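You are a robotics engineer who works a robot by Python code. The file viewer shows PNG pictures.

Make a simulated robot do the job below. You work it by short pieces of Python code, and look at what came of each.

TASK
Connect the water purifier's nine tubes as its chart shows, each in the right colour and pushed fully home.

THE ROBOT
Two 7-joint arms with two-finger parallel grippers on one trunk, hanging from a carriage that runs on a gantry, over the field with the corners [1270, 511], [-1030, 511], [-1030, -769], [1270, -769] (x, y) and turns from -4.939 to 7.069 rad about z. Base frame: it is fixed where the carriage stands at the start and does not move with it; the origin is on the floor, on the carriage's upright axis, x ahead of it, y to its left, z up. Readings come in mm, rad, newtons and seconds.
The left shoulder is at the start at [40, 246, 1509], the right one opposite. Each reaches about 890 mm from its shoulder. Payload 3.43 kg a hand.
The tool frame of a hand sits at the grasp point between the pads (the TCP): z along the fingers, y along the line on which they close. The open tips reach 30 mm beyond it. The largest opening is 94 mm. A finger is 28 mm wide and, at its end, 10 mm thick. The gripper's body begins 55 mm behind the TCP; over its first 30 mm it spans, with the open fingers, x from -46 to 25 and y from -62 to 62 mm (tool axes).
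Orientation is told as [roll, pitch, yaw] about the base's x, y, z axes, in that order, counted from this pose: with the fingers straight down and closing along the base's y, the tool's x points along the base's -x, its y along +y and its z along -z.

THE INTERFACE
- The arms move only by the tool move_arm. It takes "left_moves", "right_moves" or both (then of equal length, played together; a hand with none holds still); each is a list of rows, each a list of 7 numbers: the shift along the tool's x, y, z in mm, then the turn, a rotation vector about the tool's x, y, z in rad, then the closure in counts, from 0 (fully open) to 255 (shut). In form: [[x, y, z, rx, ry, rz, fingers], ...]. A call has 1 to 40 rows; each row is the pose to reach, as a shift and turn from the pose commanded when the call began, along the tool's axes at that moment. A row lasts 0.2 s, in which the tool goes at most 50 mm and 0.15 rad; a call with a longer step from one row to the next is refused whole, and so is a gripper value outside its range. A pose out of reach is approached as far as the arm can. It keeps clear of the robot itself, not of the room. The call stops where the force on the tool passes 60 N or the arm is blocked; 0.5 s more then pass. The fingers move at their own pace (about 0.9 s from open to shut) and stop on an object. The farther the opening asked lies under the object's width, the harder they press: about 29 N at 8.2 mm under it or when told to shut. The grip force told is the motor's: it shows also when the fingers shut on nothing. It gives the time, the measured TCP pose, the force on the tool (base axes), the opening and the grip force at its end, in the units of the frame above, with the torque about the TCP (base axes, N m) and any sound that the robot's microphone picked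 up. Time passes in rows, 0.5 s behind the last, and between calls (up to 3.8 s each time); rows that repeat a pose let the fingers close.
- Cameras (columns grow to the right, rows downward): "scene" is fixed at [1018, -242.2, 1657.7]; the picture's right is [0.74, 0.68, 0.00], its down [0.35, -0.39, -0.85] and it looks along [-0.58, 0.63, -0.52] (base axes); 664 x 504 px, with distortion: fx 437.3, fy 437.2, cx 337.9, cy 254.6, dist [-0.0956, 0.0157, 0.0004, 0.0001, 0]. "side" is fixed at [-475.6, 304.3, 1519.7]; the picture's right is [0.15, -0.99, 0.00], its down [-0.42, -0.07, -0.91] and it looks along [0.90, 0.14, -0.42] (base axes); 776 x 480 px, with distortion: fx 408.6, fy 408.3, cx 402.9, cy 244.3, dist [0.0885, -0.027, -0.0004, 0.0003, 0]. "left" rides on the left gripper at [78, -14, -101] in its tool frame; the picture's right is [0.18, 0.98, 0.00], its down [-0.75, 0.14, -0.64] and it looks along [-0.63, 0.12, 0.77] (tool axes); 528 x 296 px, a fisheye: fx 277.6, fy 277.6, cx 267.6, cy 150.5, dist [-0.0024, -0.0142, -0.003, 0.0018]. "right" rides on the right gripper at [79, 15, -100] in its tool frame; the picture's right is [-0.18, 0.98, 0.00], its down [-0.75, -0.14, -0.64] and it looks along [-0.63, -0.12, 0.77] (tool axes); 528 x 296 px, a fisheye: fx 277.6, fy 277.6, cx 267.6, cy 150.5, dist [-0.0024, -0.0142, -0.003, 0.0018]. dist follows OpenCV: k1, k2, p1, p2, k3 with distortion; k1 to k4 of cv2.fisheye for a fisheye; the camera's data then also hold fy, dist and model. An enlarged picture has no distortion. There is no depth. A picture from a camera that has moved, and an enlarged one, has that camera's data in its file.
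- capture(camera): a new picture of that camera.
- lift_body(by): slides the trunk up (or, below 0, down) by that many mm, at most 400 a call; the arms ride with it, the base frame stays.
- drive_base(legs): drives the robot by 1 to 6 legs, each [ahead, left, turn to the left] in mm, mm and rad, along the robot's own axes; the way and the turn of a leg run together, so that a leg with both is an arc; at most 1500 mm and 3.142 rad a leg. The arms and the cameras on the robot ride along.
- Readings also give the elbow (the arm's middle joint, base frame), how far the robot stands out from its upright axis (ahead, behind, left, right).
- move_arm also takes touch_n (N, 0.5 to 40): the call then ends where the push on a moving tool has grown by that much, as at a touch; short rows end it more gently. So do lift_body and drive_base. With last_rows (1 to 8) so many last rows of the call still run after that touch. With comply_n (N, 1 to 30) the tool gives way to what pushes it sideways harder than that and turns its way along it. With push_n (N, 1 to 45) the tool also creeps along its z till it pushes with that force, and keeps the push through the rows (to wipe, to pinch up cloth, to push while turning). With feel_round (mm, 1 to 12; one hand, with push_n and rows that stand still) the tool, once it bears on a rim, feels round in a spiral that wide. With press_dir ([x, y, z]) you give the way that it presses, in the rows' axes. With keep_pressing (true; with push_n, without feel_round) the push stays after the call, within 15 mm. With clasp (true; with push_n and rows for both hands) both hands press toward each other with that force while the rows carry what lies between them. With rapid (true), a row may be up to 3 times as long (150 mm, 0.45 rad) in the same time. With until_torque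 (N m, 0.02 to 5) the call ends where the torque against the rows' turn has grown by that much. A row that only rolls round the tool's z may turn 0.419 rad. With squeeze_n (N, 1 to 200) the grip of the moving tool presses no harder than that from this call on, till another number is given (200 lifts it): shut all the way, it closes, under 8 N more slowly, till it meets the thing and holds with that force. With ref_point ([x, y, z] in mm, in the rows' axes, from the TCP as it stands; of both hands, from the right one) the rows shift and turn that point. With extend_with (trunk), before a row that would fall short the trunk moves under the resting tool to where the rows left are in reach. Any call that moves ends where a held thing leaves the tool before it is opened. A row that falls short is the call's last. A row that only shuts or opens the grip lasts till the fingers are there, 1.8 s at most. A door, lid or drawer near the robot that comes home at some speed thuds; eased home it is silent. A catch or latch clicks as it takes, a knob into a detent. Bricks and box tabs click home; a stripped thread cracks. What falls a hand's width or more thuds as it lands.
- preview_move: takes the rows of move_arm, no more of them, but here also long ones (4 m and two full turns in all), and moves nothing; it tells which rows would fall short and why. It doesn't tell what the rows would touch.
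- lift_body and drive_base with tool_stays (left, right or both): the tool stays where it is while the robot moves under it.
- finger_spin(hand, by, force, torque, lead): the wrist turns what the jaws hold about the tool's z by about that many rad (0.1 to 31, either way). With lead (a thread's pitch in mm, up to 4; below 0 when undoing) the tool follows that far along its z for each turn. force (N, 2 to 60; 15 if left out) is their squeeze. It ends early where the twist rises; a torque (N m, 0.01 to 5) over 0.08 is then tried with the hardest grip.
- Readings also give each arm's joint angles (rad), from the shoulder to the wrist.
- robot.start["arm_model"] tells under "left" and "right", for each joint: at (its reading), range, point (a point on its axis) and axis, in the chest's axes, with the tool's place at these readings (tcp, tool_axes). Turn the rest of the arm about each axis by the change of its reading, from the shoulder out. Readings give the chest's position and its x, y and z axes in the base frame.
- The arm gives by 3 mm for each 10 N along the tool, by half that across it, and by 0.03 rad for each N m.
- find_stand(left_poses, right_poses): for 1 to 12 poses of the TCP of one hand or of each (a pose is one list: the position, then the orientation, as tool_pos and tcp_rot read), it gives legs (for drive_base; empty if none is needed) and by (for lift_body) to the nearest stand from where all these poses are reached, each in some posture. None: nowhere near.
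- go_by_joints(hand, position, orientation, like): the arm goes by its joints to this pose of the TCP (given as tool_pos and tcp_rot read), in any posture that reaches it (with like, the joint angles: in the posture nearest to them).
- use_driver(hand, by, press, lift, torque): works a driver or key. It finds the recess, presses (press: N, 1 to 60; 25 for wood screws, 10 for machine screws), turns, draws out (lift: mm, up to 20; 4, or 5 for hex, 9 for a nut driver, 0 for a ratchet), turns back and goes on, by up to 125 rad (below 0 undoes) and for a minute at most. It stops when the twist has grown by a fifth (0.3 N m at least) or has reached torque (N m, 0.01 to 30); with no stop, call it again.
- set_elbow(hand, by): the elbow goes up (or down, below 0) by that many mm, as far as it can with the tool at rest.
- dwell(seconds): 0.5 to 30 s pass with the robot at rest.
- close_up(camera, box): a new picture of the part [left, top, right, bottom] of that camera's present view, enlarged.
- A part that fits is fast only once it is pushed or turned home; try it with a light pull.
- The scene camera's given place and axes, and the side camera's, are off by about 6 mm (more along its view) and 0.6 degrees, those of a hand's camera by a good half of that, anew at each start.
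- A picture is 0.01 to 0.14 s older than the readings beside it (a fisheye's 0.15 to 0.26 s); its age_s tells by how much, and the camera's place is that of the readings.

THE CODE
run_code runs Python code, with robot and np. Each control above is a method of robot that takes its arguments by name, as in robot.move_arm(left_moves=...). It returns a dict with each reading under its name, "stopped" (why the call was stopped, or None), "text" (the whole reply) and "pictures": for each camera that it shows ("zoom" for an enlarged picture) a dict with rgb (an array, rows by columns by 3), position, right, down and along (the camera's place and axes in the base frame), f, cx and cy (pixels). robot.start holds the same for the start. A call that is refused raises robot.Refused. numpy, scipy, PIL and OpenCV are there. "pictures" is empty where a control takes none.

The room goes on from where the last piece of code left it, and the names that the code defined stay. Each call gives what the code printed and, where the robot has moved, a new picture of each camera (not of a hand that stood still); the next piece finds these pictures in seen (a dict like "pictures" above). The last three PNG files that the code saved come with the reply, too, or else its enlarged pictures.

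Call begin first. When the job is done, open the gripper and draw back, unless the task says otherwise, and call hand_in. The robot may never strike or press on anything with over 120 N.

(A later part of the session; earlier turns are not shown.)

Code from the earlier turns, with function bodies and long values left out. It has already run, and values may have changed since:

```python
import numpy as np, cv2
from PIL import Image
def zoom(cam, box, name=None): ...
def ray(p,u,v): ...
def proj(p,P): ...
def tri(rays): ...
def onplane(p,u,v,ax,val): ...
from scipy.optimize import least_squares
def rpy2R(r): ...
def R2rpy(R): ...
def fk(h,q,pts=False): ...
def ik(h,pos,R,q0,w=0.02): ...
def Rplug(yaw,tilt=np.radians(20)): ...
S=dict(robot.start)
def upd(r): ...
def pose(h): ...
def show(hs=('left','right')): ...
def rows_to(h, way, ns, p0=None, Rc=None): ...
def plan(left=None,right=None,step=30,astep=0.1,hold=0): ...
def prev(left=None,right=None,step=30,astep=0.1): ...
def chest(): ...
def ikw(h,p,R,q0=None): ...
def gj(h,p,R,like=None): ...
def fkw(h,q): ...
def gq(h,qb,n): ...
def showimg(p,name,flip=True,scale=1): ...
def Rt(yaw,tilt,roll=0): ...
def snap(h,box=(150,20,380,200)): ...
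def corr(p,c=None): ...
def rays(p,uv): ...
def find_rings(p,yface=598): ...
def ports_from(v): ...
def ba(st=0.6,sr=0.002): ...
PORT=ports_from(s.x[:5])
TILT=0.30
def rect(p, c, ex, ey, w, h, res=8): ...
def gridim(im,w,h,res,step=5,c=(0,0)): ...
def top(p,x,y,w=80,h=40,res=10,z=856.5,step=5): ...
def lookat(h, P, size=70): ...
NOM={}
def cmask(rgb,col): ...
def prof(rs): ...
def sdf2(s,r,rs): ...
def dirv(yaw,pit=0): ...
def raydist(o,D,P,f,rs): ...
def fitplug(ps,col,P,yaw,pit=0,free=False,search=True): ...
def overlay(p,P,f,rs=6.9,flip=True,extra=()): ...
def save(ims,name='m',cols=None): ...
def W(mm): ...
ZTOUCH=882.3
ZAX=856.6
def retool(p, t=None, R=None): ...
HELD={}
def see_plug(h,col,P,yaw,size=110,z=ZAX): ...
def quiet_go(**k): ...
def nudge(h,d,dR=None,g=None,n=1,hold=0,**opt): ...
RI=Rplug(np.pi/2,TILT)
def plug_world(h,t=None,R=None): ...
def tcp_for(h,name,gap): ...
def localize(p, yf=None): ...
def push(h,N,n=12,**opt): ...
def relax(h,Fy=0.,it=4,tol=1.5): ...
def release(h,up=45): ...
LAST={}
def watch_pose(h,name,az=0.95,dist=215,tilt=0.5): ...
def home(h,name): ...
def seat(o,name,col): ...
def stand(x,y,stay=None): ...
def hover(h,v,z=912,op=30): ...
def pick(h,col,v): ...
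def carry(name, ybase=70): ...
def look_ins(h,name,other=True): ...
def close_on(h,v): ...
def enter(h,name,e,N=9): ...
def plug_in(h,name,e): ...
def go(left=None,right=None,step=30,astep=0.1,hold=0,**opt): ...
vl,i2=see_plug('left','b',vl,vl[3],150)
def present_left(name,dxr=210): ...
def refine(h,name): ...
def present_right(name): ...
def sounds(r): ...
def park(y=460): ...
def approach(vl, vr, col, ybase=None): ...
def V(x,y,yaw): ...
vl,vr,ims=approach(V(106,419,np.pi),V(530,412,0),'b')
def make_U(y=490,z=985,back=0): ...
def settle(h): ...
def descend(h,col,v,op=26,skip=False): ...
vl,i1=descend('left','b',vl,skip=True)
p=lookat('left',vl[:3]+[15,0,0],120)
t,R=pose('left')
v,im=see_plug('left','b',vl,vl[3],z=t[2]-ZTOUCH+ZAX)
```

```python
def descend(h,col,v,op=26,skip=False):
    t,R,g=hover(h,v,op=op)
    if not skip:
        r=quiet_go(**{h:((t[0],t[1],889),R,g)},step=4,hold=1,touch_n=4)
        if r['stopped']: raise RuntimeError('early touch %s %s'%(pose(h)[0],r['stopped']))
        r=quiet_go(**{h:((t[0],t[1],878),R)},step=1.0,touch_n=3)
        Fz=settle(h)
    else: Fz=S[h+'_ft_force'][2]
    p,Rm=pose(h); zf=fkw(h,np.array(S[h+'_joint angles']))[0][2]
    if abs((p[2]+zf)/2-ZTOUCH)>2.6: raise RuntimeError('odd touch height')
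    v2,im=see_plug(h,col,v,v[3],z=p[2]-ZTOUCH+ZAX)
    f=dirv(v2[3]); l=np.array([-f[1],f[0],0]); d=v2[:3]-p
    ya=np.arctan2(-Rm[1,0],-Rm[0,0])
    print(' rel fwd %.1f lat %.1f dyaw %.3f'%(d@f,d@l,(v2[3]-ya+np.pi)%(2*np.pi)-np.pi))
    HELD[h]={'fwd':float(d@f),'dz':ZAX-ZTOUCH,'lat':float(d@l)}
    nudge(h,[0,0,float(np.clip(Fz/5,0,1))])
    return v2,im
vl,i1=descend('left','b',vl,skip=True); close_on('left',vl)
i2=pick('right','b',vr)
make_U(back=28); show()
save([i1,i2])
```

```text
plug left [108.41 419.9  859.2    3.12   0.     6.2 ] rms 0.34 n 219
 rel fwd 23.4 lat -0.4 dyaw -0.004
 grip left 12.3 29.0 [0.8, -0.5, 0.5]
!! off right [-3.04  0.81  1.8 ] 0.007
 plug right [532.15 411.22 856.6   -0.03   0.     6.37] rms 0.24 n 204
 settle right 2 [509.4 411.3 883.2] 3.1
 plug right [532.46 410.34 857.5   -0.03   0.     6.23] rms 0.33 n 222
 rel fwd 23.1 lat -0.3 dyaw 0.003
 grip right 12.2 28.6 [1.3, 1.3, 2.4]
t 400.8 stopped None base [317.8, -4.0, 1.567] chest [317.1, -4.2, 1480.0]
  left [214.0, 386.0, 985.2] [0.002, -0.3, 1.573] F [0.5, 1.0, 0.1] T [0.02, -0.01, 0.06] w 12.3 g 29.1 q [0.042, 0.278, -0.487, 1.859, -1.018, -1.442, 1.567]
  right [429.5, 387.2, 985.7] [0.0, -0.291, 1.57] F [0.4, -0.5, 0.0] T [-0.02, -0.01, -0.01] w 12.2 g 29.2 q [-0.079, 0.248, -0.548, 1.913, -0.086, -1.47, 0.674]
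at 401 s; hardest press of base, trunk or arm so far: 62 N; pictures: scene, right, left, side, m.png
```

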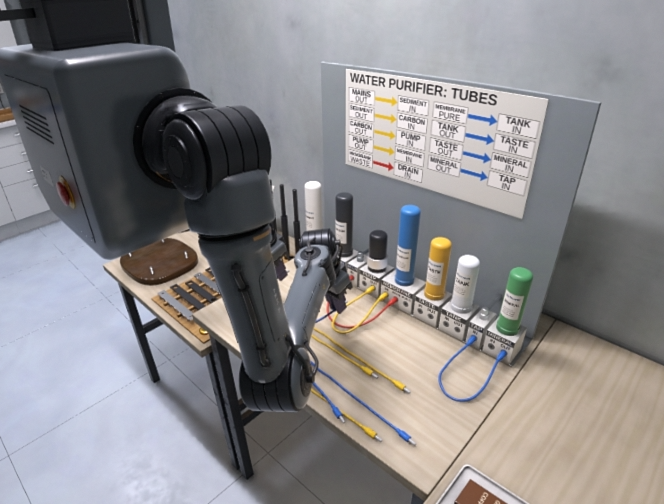

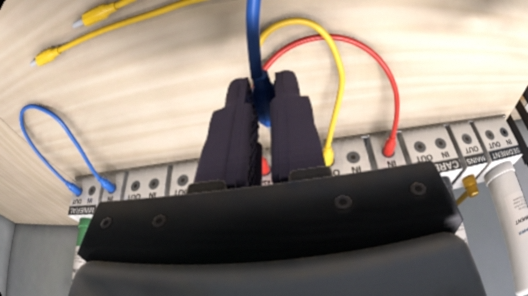

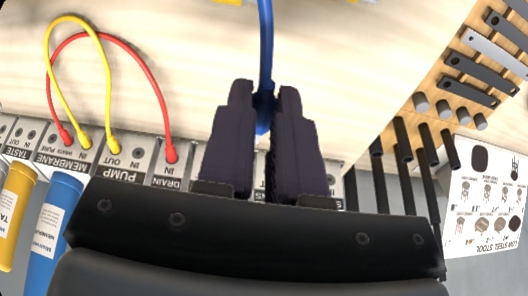

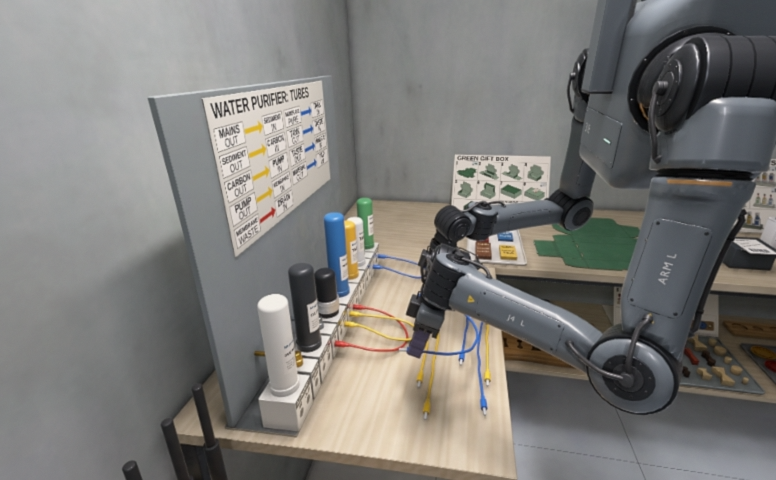

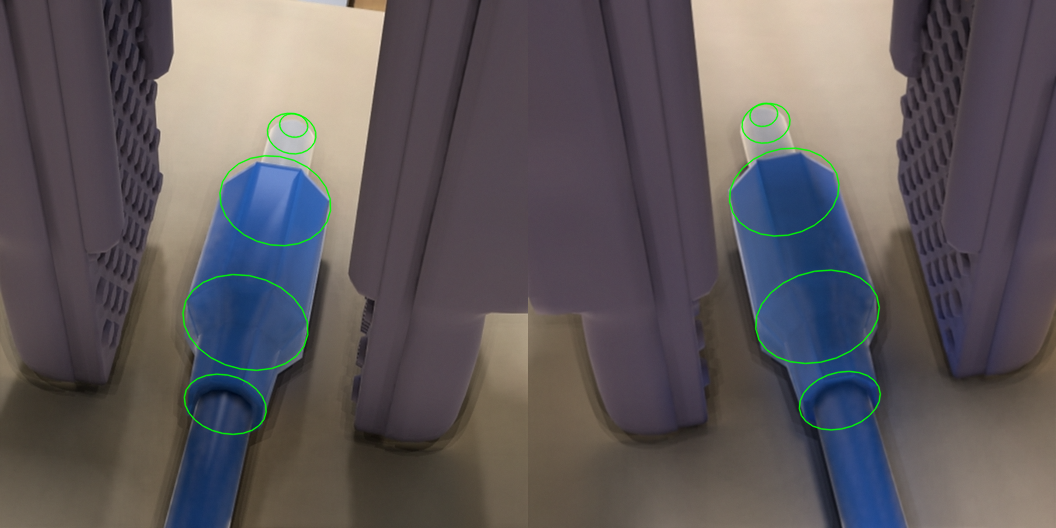

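```python
stand(PORT['TASTE_OUT'][0]+100,70)
e,ims=present_left('TASTE_OUT'); save(ims); show()
```

```text
base [677.0, 70.2, 1.561] [677.0, 66.6, 1481.0]
  loc left ['PURE', 'TANK_IN', 'TANK_OUT'] [0.47 0.17 0.48] res 0.3081632051674319
 tip-port [ 1.54 -6.93  0.29]
  loc left ['PURE', 'TANK_IN'] [ 0.22 -0.19  1.45] res 0.1150746039754722
 tip-port [ 0.5  -6.03  0.37]
  loc right ['TANK_OUT', 'TANK_IN'] [ 0.24 -0.31 -0.22] res 0.11591139018605645
t 408.2 stopped None base [677.2, 70.2, 1.561] chest [675.9, 67.0, 1481.2]
  left [580.4, 553.8, 910.8] [0.001, -0.3, 1.571] F [-0.3, 0.6, 0.2] T [-0.01, 0.02, 0.0] w 12.3 g 28.9 q [0.38, 0.318, -0.803, 1.382, -0.67, -1.124, 1.445]
  right [789.7, 526.8, 955.0] [-0.004, -0.304, 1.717] F [-0.3, 0.3, -0.1] T [0.02, 0.01, -0.01] w 12.2 g 29.4 q [0.037, 0.133, -0.422, 1.66, -0.218, -1.344, 0.504]
at 408 s; hardest press of base, trunk or arm so far: 62 N; pictures: scene, right, left, side, m.png
```

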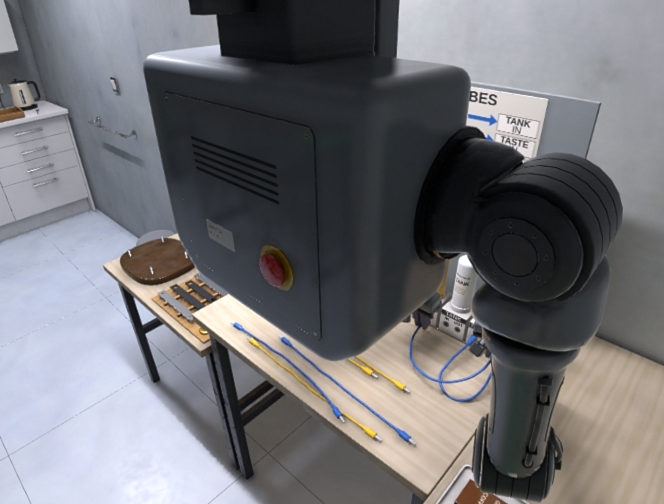

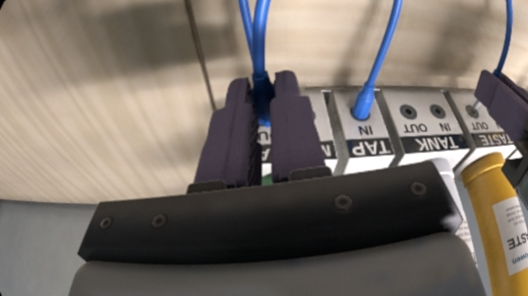

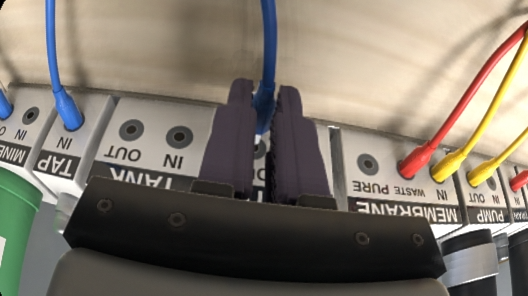

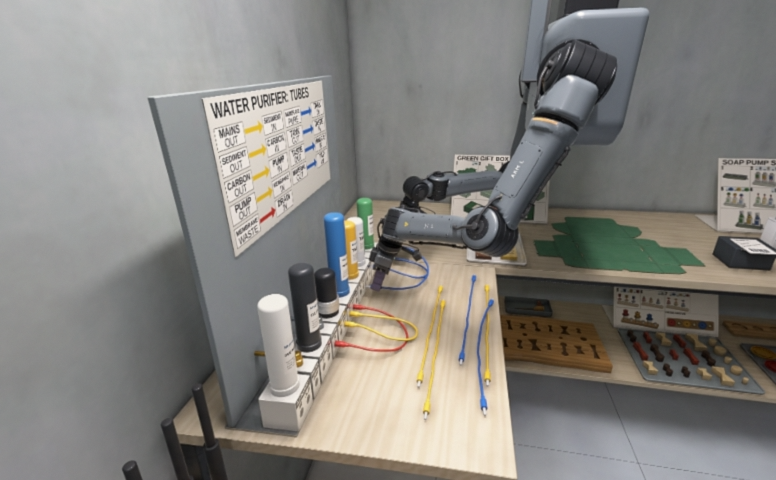

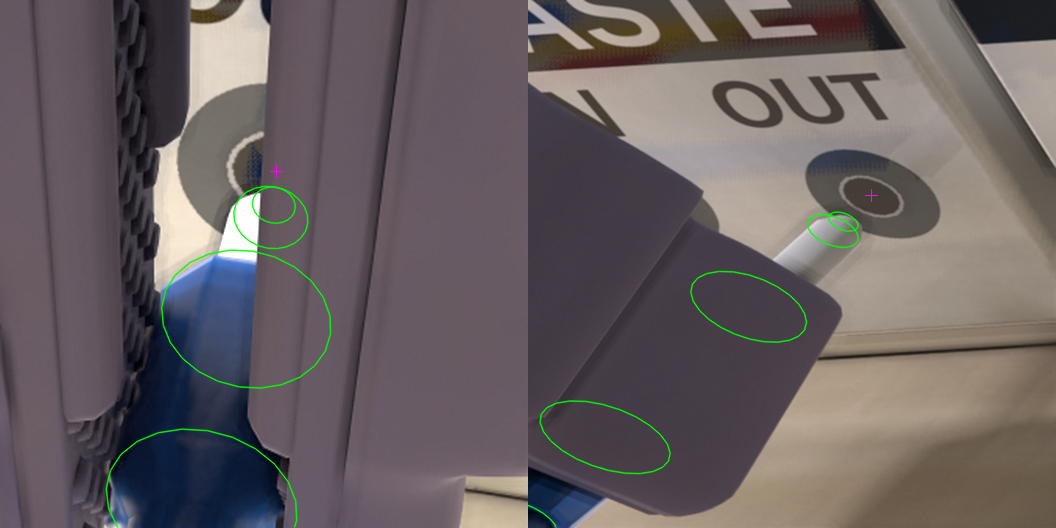

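```python
plug_in('left','TASTE_OUT',np.array([0.1,-6.2,0.0]))
e,ims=present_right('MIN_IN')
save(ims); show()
```

```text
entered 8.0 F [-0.7, -3.7, 3.2] []
 push 20 ['heard: snap'] F [-2.9, -19.6, 9.1] T [-0.24, 0.07, 0.09] w 12.3
 front-port [-1.22 -0.88 -0.49] snap True rot [0.008, -0.284, 1.566]
 relax 4.5 [579.8 576.6 911. ] [1.7, 3.4, -1.3]
 moved under pull 0.7
 relax 0 [579.9 576.7 911. ] [-1.2, -0.9, 1.0]
 open 20.1 [-0.3, 0.4, -0.4]
 base [674.9, 67.4, 1.562] [673.7, 66.6, 1480.1]
  no rings
 tip-port [-0.16 -6.19 -0.39]
  no rings
 tip-port [-0.16 -6.19 -0.39]
  loc left ['TANK_OUT'] [-2.39  1.38 -0.16] res 0.11177126826203221
t 429.0 stopped None base [674.9, 67.4, 1.562] chest [673.6, 66.6, 1480.1]
  left [617.8, 463.9, 981.4] [-0.008, -0.499, 0.627] F [0.3, 0.2, -0.3] T [-0.02, -0.03, -0.02] w 94.2 g 0.0 q [0.237, 0.522, -0.766, 1.826, -0.894, -0.827, 0.874]
  right [757.6, 554.0, 911.6] [-0.005, -0.302, 1.57] F [-0.2, -0.8, -0.5] T [0.02, -0.03, 0.03] w 12.2 g 28.6 q [0.18, 0.103, -0.583, 1.396, -0.051, -1.237, 0.628]
at 429 s; hardest press of base, trunk or arm so far: 62 N; pictures: scene, right, left, side, m.png
```

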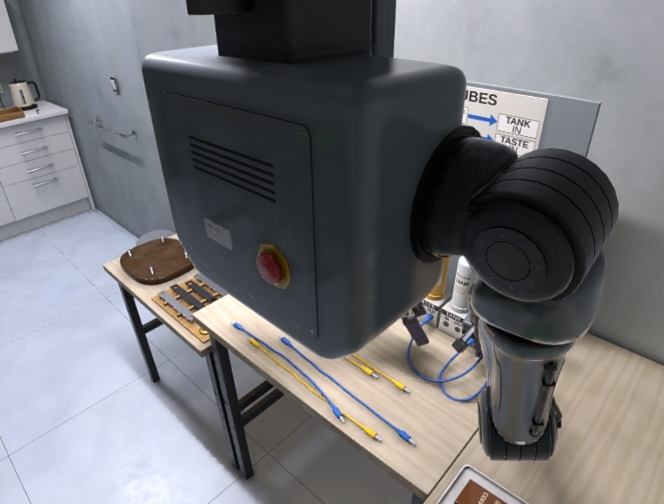

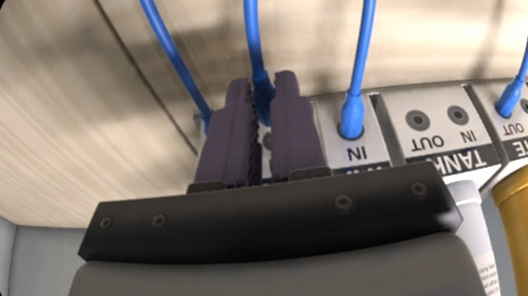

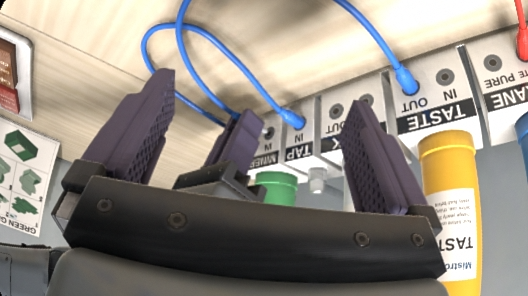

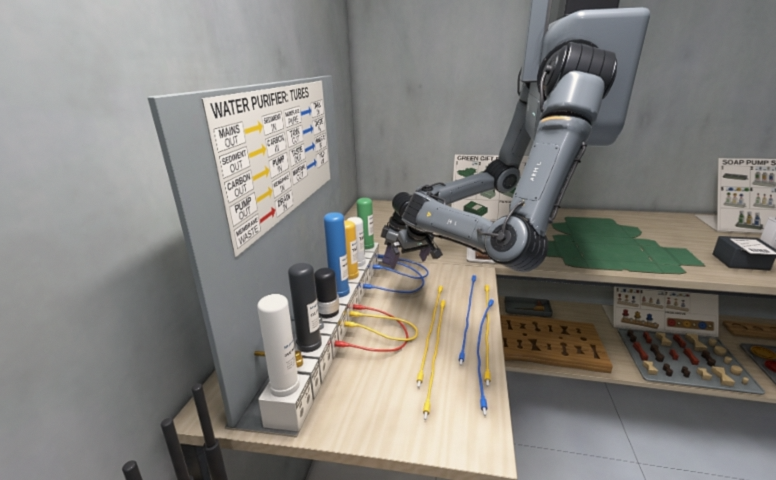

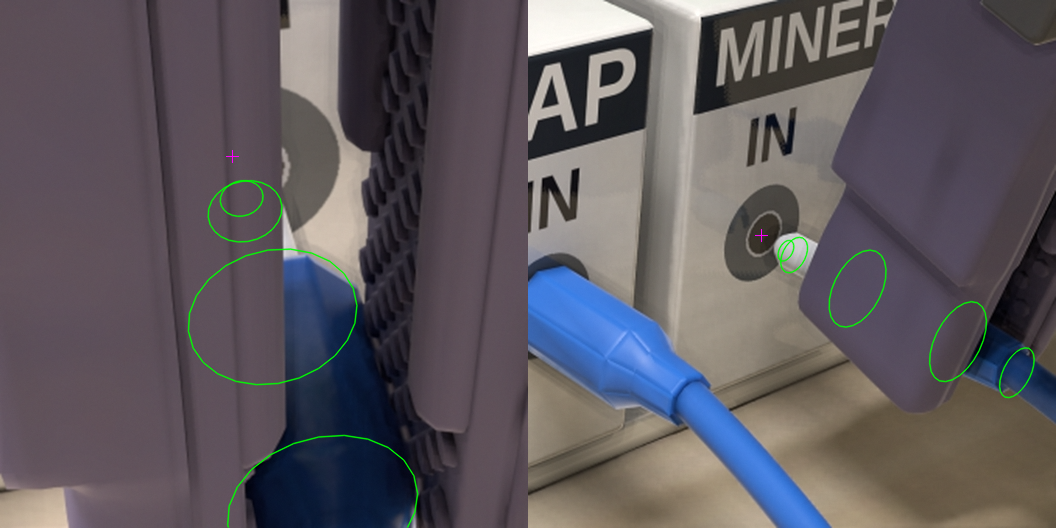

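```python
from scipy.ndimage import map_coordinates, gaussian_filter1d
def arc_offset(p,name):
    # apparent place of the target ring on the face plane, minus its mapped place
    im=rect(p,PORT[name],(1,0,0),(0,0,1),32,32,10); g=cv2.cvtColor(im,cv2.COLOR_RGB2GRAY).astype(float)
    sat=cv2.cvtColor(im,cv2.COLOR_RGB2HSV)[...,1].astype(float); c=np.zeros(2)
    for it,span in enumerate((3.2,1.5)):
        pts=[]; rr=np.arange(8.8-span-1,8.8+span+1,0.1)
        for a in np.radians(np.arange(0,360,3)):
            X=c[0]+rr*np.cos(a); Y=c[1]+rr*np.sin(a); co=[159.5-Y*10,159.5+X*10]
            v=map_coordinates(g,co,order=1); s_=map_coordinates(sat,co,order=1); dv=gaussian_filter1d(v,2,order=1)
            i=10+np.argmax(dv[10:-10]); o,n=v[i+5:i+10].mean(),v[i-9:i-4].mean()
            if dv[i]>5 and o>120 and 0.3<n/o<0.72 and s_[i+5:i+10].mean()<60 and abs(v[i+9]-v[i+5])<15: pts.append((X[i],Y[i]))
        pts=np.array(pts)
        if len(pts)<12: return None
        best=(0,c)
        for x in np.arange(-3.5,3.6,0.2):
            for y in np.arange(-3.5,3.6,0.2):
                k=np.exp(-((np.hypot(pts[:,0]-x,pts[:,1]-y)-8.9)/0.2)**2).sum()
                if k>best[0]: best=(k,np.array([x,y]))
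        c=best[1]; k=np.abs(np.hypot(*(pts-c).T)-8.9)<0.35
        c=least_squares(lambda c:np.hypot(*(pts[k]-c).T)-8.9,c).x
    return c,int(k.sum())
print(arc_offset(LAST['a'],'MIN_IN'),arc_offset(LAST['b'],'MIN_IN'))
def look_ins(h,name,other=True):
    a=retool(snap(h,[130,40,400,200])); a,d=localize(a)
    a2=retool(lookat(h,PORT[name]-[0,15,0],70))
    if d is None:
        d=np.zeros(3); o=arc_offset(a2,name); print('  arc',o)
        if o is not None and o[1]>=15: d=-np.array([o[0][0],0,o[0][1]])
    P,f=plug_world(h); P=P+d; a2['position']=a2['position']+d
    print(' tip-port',P+f*17-PORT[name])
    ims=[overlay(a2,P,f,extra=[PORT[name]])]
    if other:
        o='left' if h=='right' else 'right'
        b=retool(lookat(o,PORT[name]+[0,-10,0],45)); oo=arc_offset(b,name); print('  arc other',oo)
        if oo is not None and oo[1]>=25: b['position']=b['position']-np.array([oo[0][0],0,oo[0][1]])
        ims.append(overlay(b,P,f,extra=[PORT[name]])); LAST['b']=b
    LAST['a']=a2; LAST['P']=P; LAST['f']=f
    return P+f*17-PORT[name],ims
e,ims=look_ins('right','MIN_IN')
plug_in('right','MIN_IN',np.array([-0.8,-6,0.3]))
save(ims+[seat('left','MIN_IN','b')])
```

```text
(array([ 0.91, -1.53]), 38) (array([-0.02,  0.41]), 91)
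  no rings
  arc (array([ 0.91, -1.53]), 38)
 tip-port [-1.07 -6.19  1.15]
  arc other (array([ 3.74, -0.45]), 73)
 entered 7.4 F [-0.1, -3.8, 0.5] []
 push 20 ['heard: snap'] F [0.2, -19.0, 9.1] T [-0.24, -0.03, 0.01] w 12.2
 front-port [ 0.43  0.23 -0.58] snap True rot [-0.002, -0.288, 1.573]
 relax 4.5 [758.5 577.3 911.3] [0.2, 1.9, -1.2]
 moved under pull -0.3
 relax 0 [758.5 577.3 911.3] [0.2, 1.9, -1.2]
 open 20.2 [0.0, 0.5, 0.3]
  loc left ['TANK_OUT'] [-1.57  0.77 -0.28] res 0.121004920477219
 seat MIN_IN [0.91 0.7  0.  ] rms 0.21
at 443 s; hardest press of base, trunk or arm so far: 62 N; pictures: scene, right, side, m.png
```

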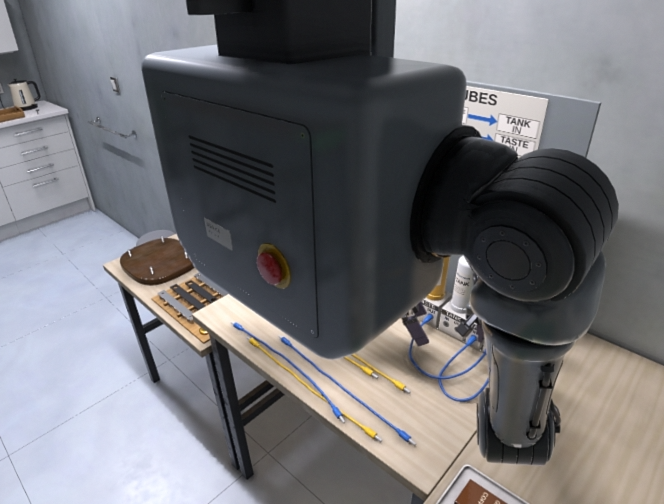

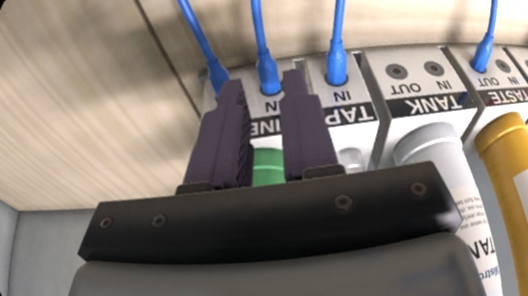

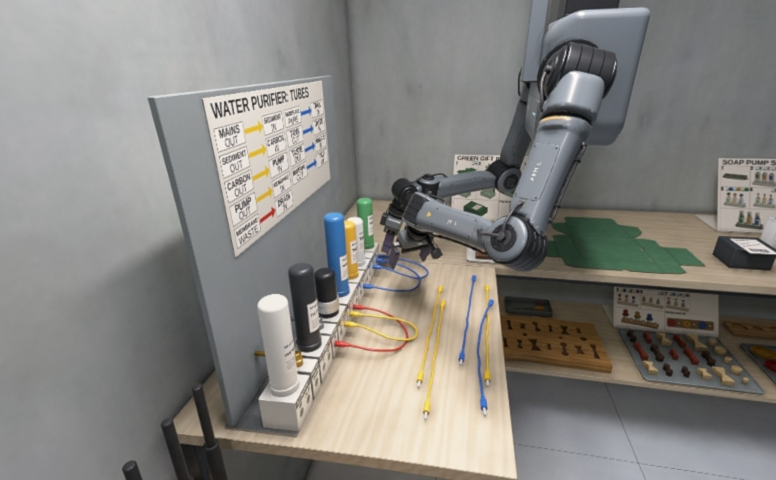

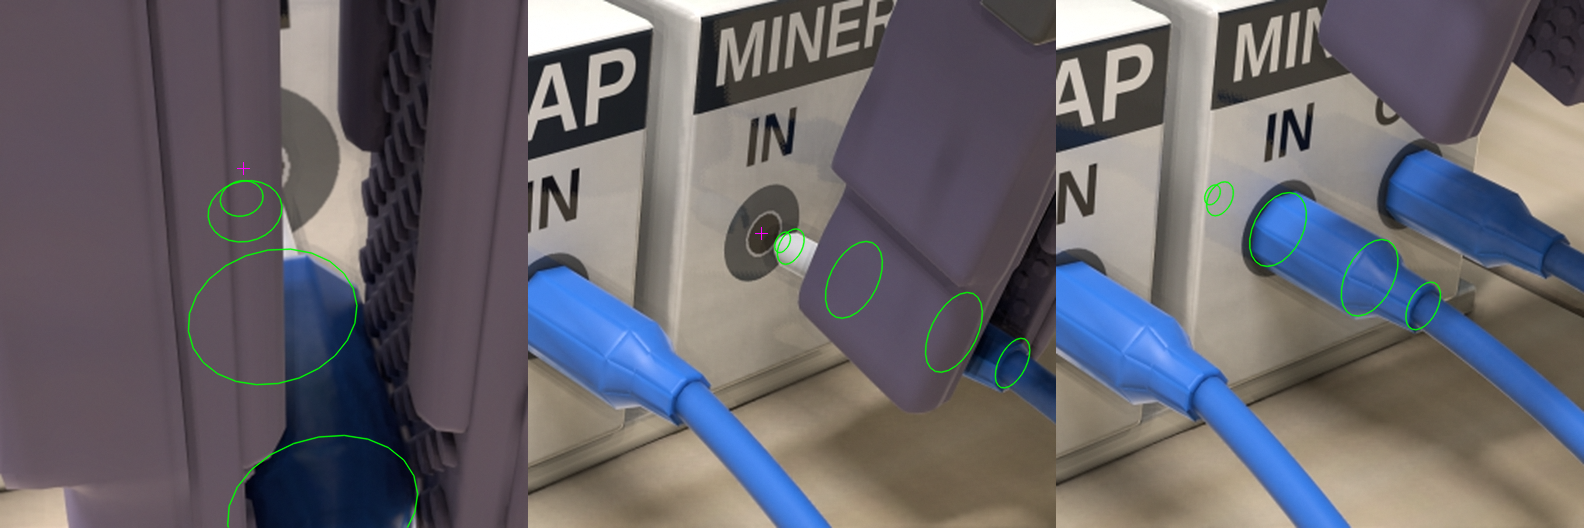

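```python
vl,vr,ims=approach(V(233,390,np.pi),V(657,368,-0.03),'y')
pl=retool(lookat('left',vl[:3]+[15,-10,0],130))
Image.fromarray(top(pl,vl[0]+15,vl[1]-10,80,70,8,z=854)).save('t.png')
save(ims); show()
```

```text
!! off left [-3.   0.9  1.1] 0.005
 base [443.1, -36.8, 1.559] [441.8, -39.8, 1481.9]
 plug left [234.76 384.97 856.6    3.15   0.     6.92] rms 0.37 n 143
 plug right [656.29 368.11 856.6   -0.05   0.     6.64] rms 0.19 n 156
t 452.4 stopped None base [442.6, -37.0, 1.559] chest [441.4, -39.9, 1482.1]
  left [257.6, 390.1, 935.7] [-0.001, -0.304, -3.137] F [-0.4, -0.1, -0.3] T [0.01, 0.03, -0.02] w 46.5 g 0.0 q [0.136, 0.175, -0.4, 1.518, -0.51, -1.71, 2.463]
  right [632.5, 368.8, 935.7] [0.004, -0.304, -0.033] F [-0.3, -0.1, 0.6] T [0.0, 0.02, 0.0] w 46.3 g 0.1 q [0.157, 0.279, -0.737, 1.574, 0.545, -1.73, 1.738]
at 452 s; hardest press of base, trunk or arm so far: 62 N; pictures: scene, right, left, side, t.png, m.png
```

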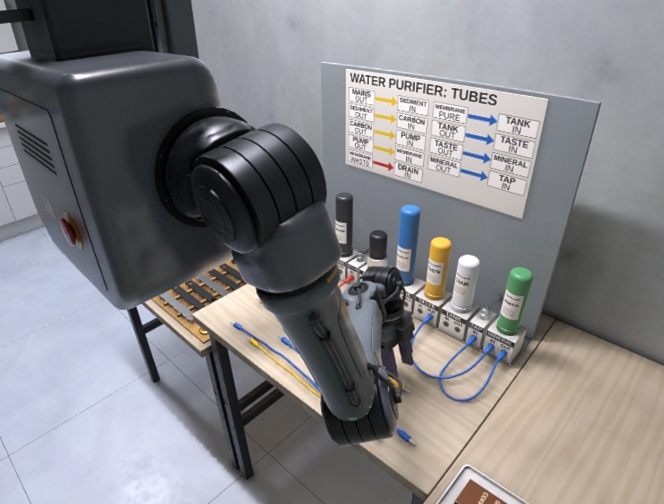

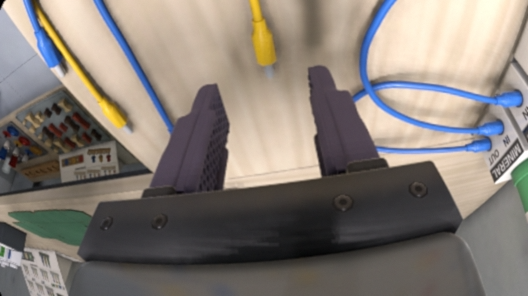

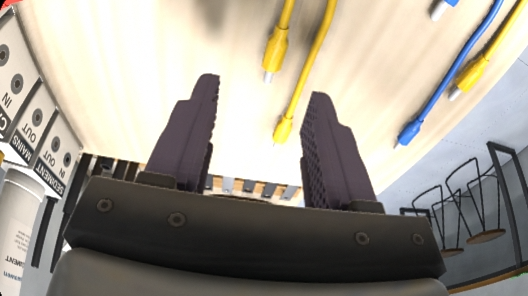

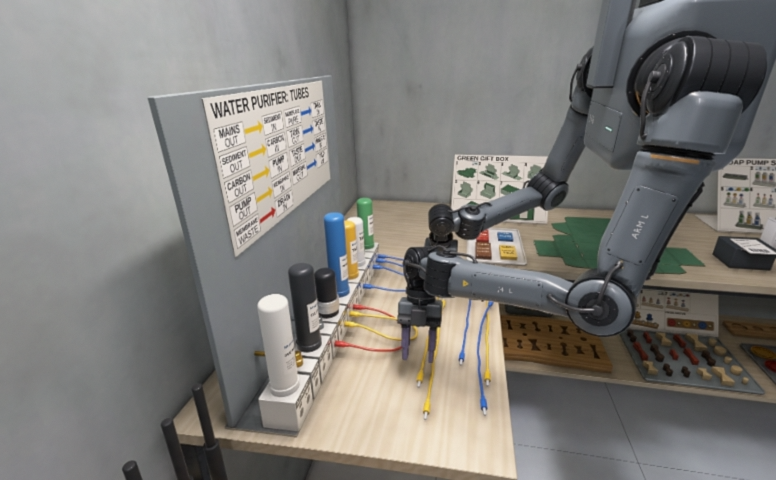

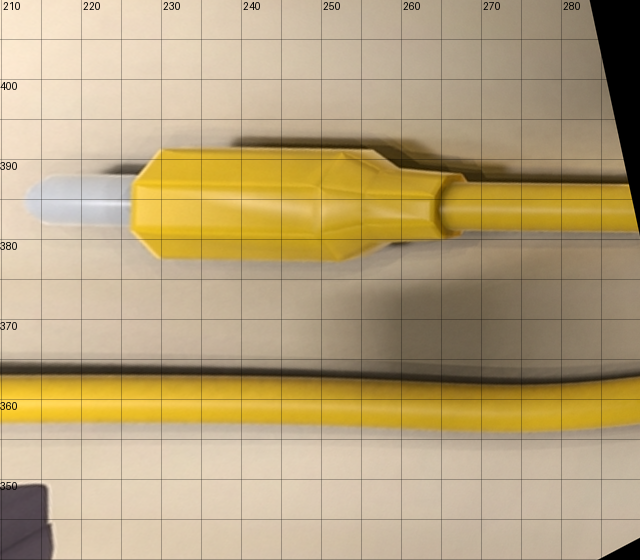

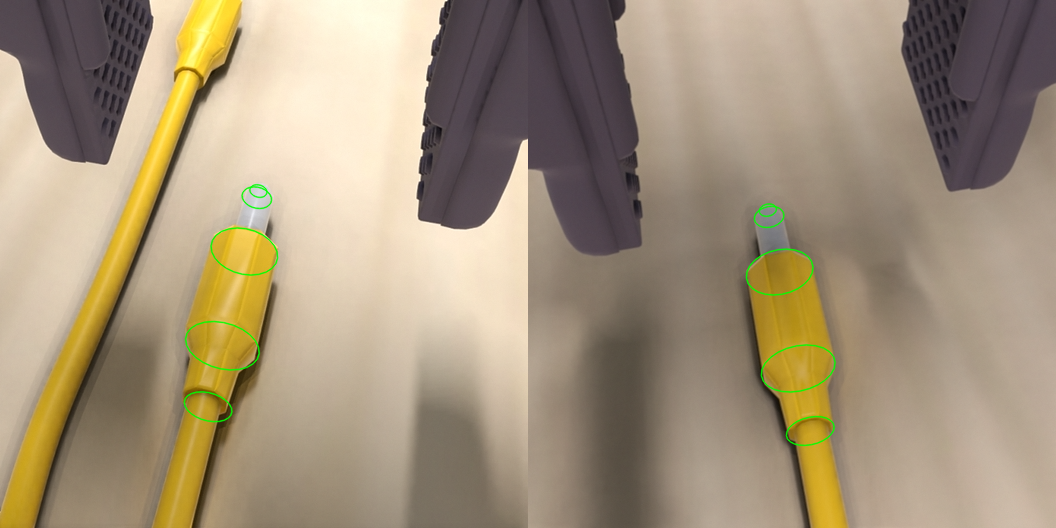

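```python
def pick(h,col,v,op=26):
    go(**{h:hover(h,v)},step=15,hold=2)
    v,i0=see_plug(h,col,v,v[3])
    if op<25:
        go(**{h:hover(h,v,z=900,op=26)},step=6,hold=2); v,i0=see_plug(h,col,v,v[3])
    v,i1=descend(h,col,v,op); close_on(h,v); return i1
i1=pick('left','y',vl,20)
i2=pick('right','y',vr)
make_U()
stand(PORT['CARB_OUT'][0]+100,70)
e,ims=present_left('CARB_OUT'); save([i1,i2]+ims,cols=2); show()
```

```text
plug left [233.85 385.17 856.6    3.15   0.     6.91] rms 0.42 n 184
 plug left [234.1  386.7  856.6    3.14   0.     6.88] rms 0.42 n 193
 settle left 1 [258.9 385.7 882.6] 2.9
 plug left [235.35 385.17 856.9    3.13   0.     6.84] rms 0.41 n 184
 rel fwd 23.5 lat 0.7 dyaw 0.001
 grip left 11.9 29.2 [0.6, -0.5, -0.2]
 plug right [659.28 367.79 856.6   -0.06   0.     6.75] rms 0.15 n 202
 settle right 1 [635.7 368.1 882.5] 1.9
 plug right [657.15 366.62 856.8   -0.06   0.     6.64] rms 0.22 n 213
 rel fwd 21.5 lat -0.3 dyaw 0.006
 grip right 11.8 28.1 [-0.7, -0.5, 0.5]
 base [351.6, 72.0, 1.56] [353.4, 69.7, 1481.7]
  loc left ['MAINS'] [ 0.05 -0.12 -0.22] res 0.016580453933443096
 tip-port [-0.24 -6.43  0.79]
  loc left ['MAINS'] [0.6  0.61 0.37] res 0.046504101832283595
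 tip-port [-0.08 -6.4   0.18]
  arc other (array([ 0.18, -0.58]), 111)
t 480.5 stopped None base [351.3, 72.3, 1.56] chest [353.1, 69.9, 1481.3]
  left [250.6, 552.4, 911.6] [-0.003, -0.302, 1.573] F [0.0, -0.2, -0.5] T [0.0, 0.0, -0.01] w 11.9 g 28.6 q [0.394, 0.347, -0.833, 1.401, -0.709, -1.101, 1.513]
  right [461.2, 524.8, 955.9] [-0.001, -0.298, 1.722] F [0.2, -0.2, 0.0] T [0.01, -0.03, 0.05] w 11.8 g 29.1 q [0.035, 0.129, -0.431, 1.669, -0.223, -1.353, 0.513]
at 481 s; hardest press of base, trunk or arm so far: 62 N; pictures: scene, right, left, side, m.png
```

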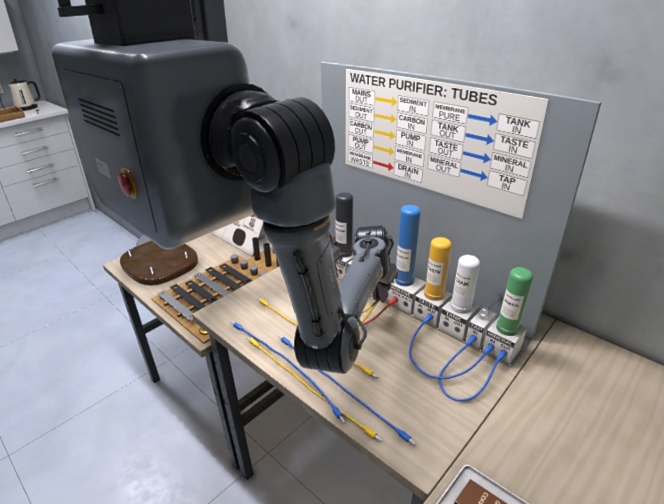

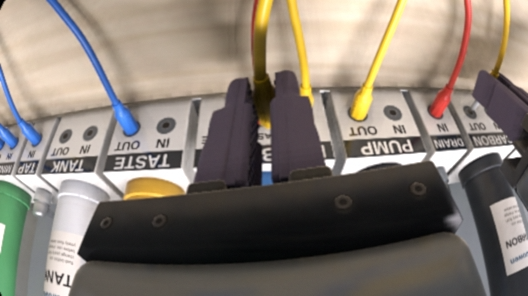

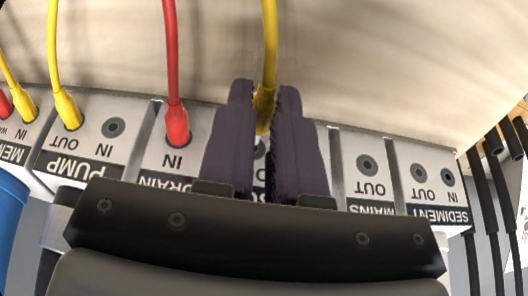

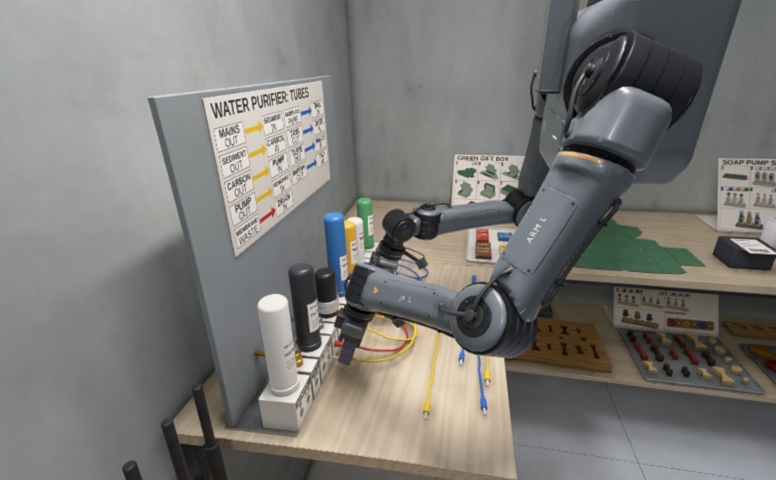

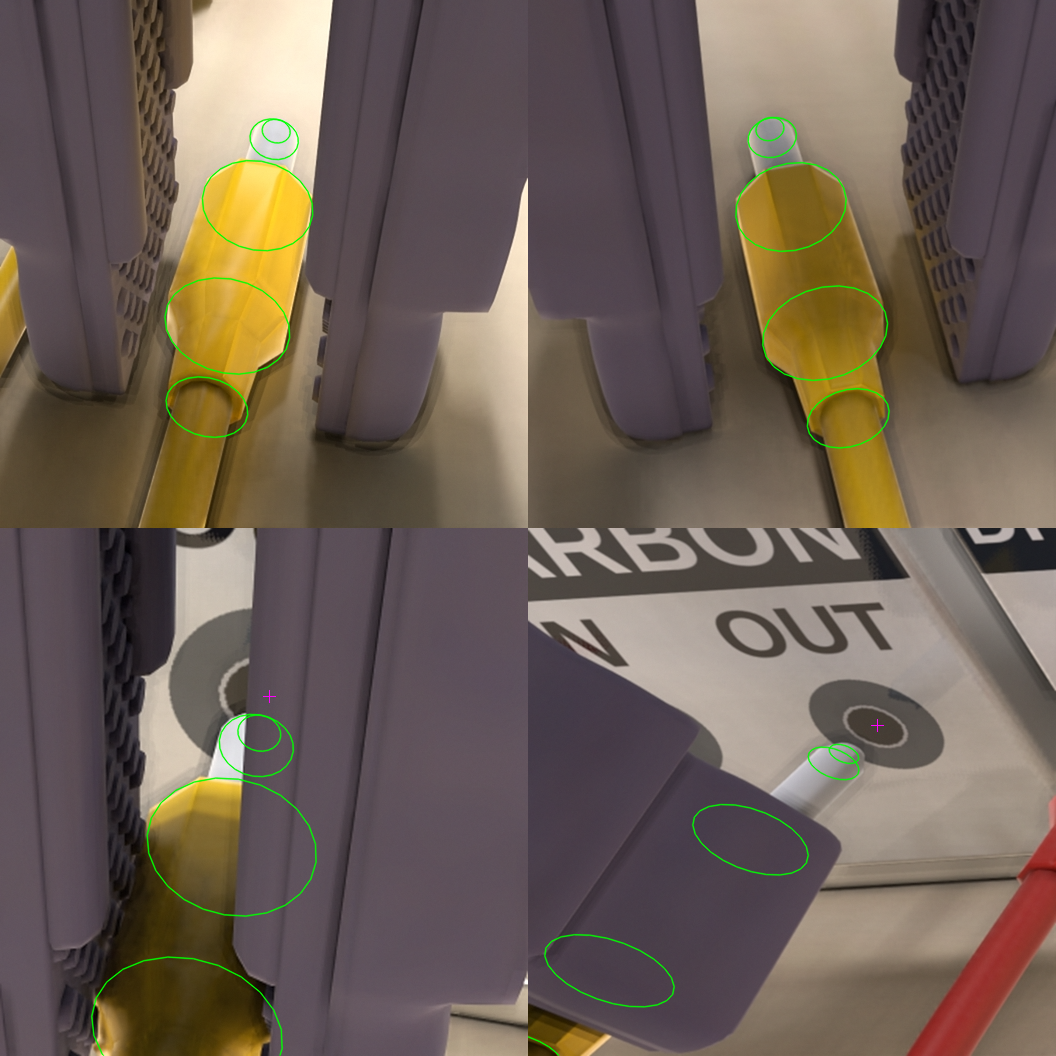

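```python
plug_in('left','CARB_OUT',np.array([-0.1,-5.8,0.1]))
e,ims=present_right('PUMP_IN')
save([seat('left','CARB_OUT','y')]+ims); show()
```

```text
entered 5.0 F [-1.7, -1.5, 2.9] []
 push 20 ['heard: snap'] F [-3.7, -19.4, 11.4] T [-0.24, 0.12, 0.18] w 11.9
 front-port [0.37 0.65 0.56] snap True rot [0.005, -0.286, 1.569]
 relax 4.5 [251.7 577.1 912.4] [-1.0, 5.2, -1.6]
 moved under pull -0.2
 relax 0 [251.7 577.1 912.4] [-1.7, 1.5, -1.2]
 open 20.1 [0.3, -0.3, -0.8]
 base [266.0, 72.9, 1.559] [264.9, 70.8, 1481.9]
  no rings
  arc (array([ 1.29, -0.67]), 39)
 tip-port [ 0.04 -5.72 -1.1 ]
  no rings
  arc (array([ 1.32, -3.03]), 38)
 tip-port [-0.19 -7.48  1.77]
  arc other (array([2.18, 0.43]), 99)
  loc left ['TASTE_IN', 'TANK_OUT'] [-0.99  1.46 -0.94] res 0.26303579922978315
 seat CARB_OUT [0.51 0.45 0.  ] rms 0.21
t 506.4 stopped None base [265.9, 72.9, 1.559] chest [264.3, 71.7, 1482.5]
  left [204.6, 465.3, 982.2] [-0.001, -0.505, 0.622] F [-1.0, 0.4, -0.2] T [0.0, -0.02, 0.0] w 94.0 g 0.0 q [0.264, 0.572, -0.831, 1.843, -0.841, -0.792, 0.892]
  right [348.2, 552.6, 910.9] [0.001, -0.298, 1.571] F [0.3, 0.4, -0.2] T [0.02, 0.02, 0.03] w 11.8 g 28.9 q [0.164, 0.103, -0.578, 1.415, -0.052, -1.243, 0.625]
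at 506 s; hardest press of base, trunk or arm so far: 62 N; pictures: scene, right, left, side, m.png
```

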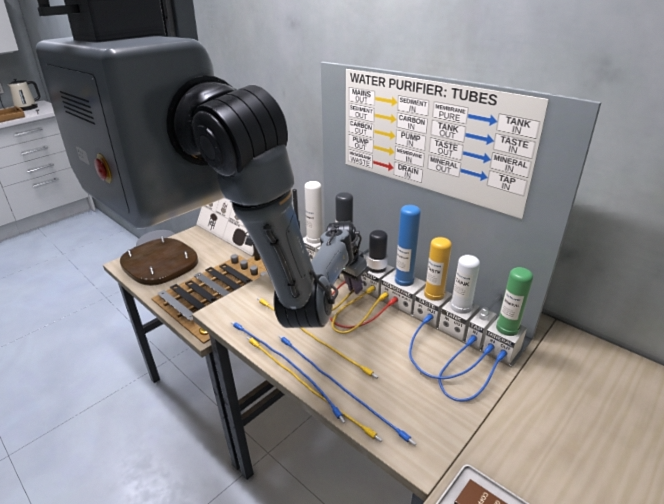

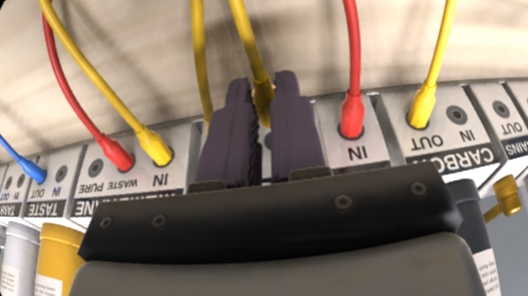

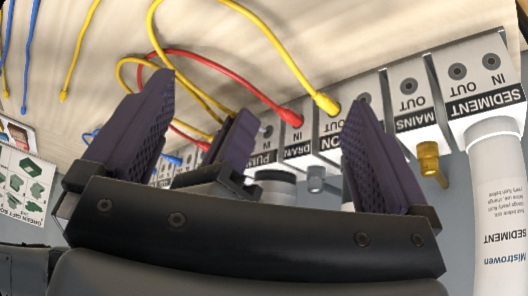

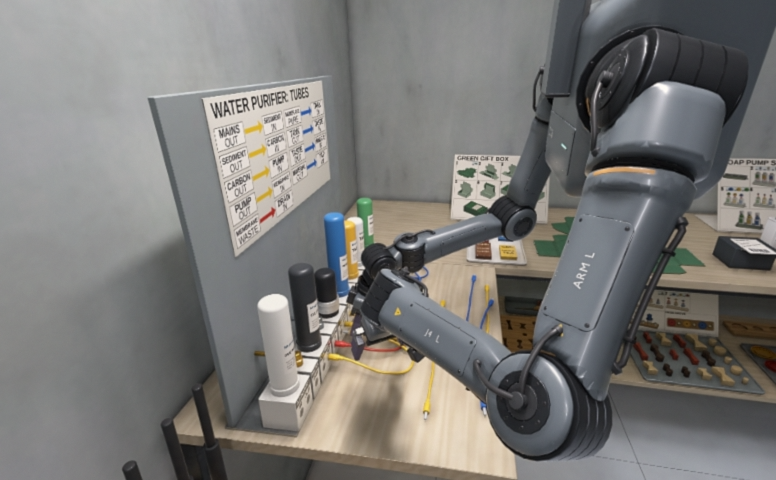

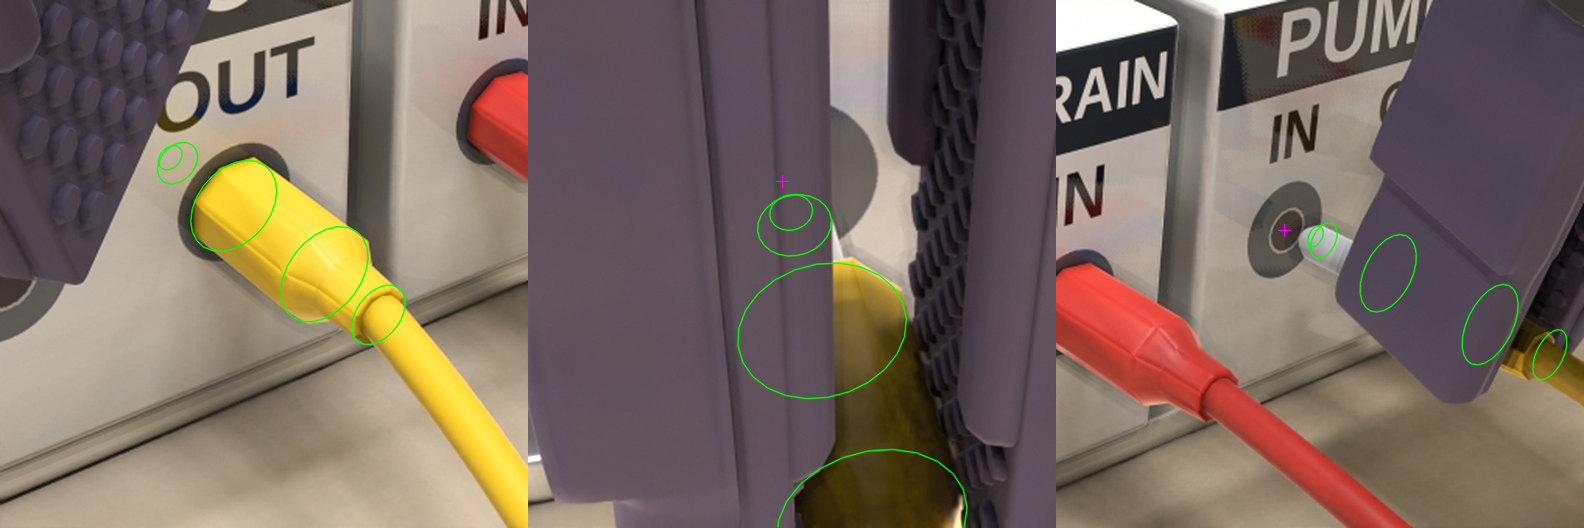

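```python
plug_in('right','PUMP_IN',np.array([-0.2,-5.3,0.3]))
i0=seat('left','PUMP_IN','y')
vl,vr,ims=approach(V(148,358,np.pi),V(570,353,-0.03),'y')
save([i0]+ims); show()
```

```text
entered 10.8 F [1.6, -2.4, 0.1] []
 push 20 ['heard: snap'] F [0.6, -19.1, 7.8] T [-0.29, -0.02, 0.01] w 11.8
 front-port [-0.09 -0.72 -0.53] snap True rot [0.001, -0.282, 1.572]
 relax 4.5 [347.1 576.3 911.5] [-1.0, 0.9, -1.9]
 moved under pull -0.3
 relax 0 [347.1 576.3 911.5] [-1.0, 0.9, -1.9]
 open 20.2 [0.2, -0.2, 0.8]
  loc left ['TASTE_IN', 'TANK_OUT'] [-0.37  0.47 -0.33] res 0.17761552271377923
 seat PUMP_IN [-0.03 -0.1   0.  ] rms 0.17
 base [356.9, -66.6, 1.555] [356.5, -65.7, 1481.0]
 plug left [149.46 361.57 856.6    3.14   0.     6.73] rms 0.33 n 173
 plug right [573.42 353.51 856.6   -0.02   0.     6.68] rms 0.17 n 149
t 530.2 stopped None base [357.2, -67.0, 1.555] chest [356.7, -65.9, 1480.8]
  left [172.1, 358.5, 934.6] [0.006, -0.3, -3.142] F [-0.5, -0.7, -0.2] T [0.01, -0.04, 0.01] w 45.9 g 0.0 q [0.119, 0.159, -0.356, 1.531, -0.62, -1.723, 2.534]
  right [544.6, 353.4, 936.1] [0.001, -0.3, -0.03] F [0.0, 0.9, 0.1] T [0.02, 0.01, 0.04] w 46.0 g 0.0 q [0.183, 0.25, -0.726, 1.532, 0.539, -1.724, 1.721]
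at 530 s; hardest press of base, trunk or arm so far: 62 N; pictures: scene, right, left, side, m.png
```

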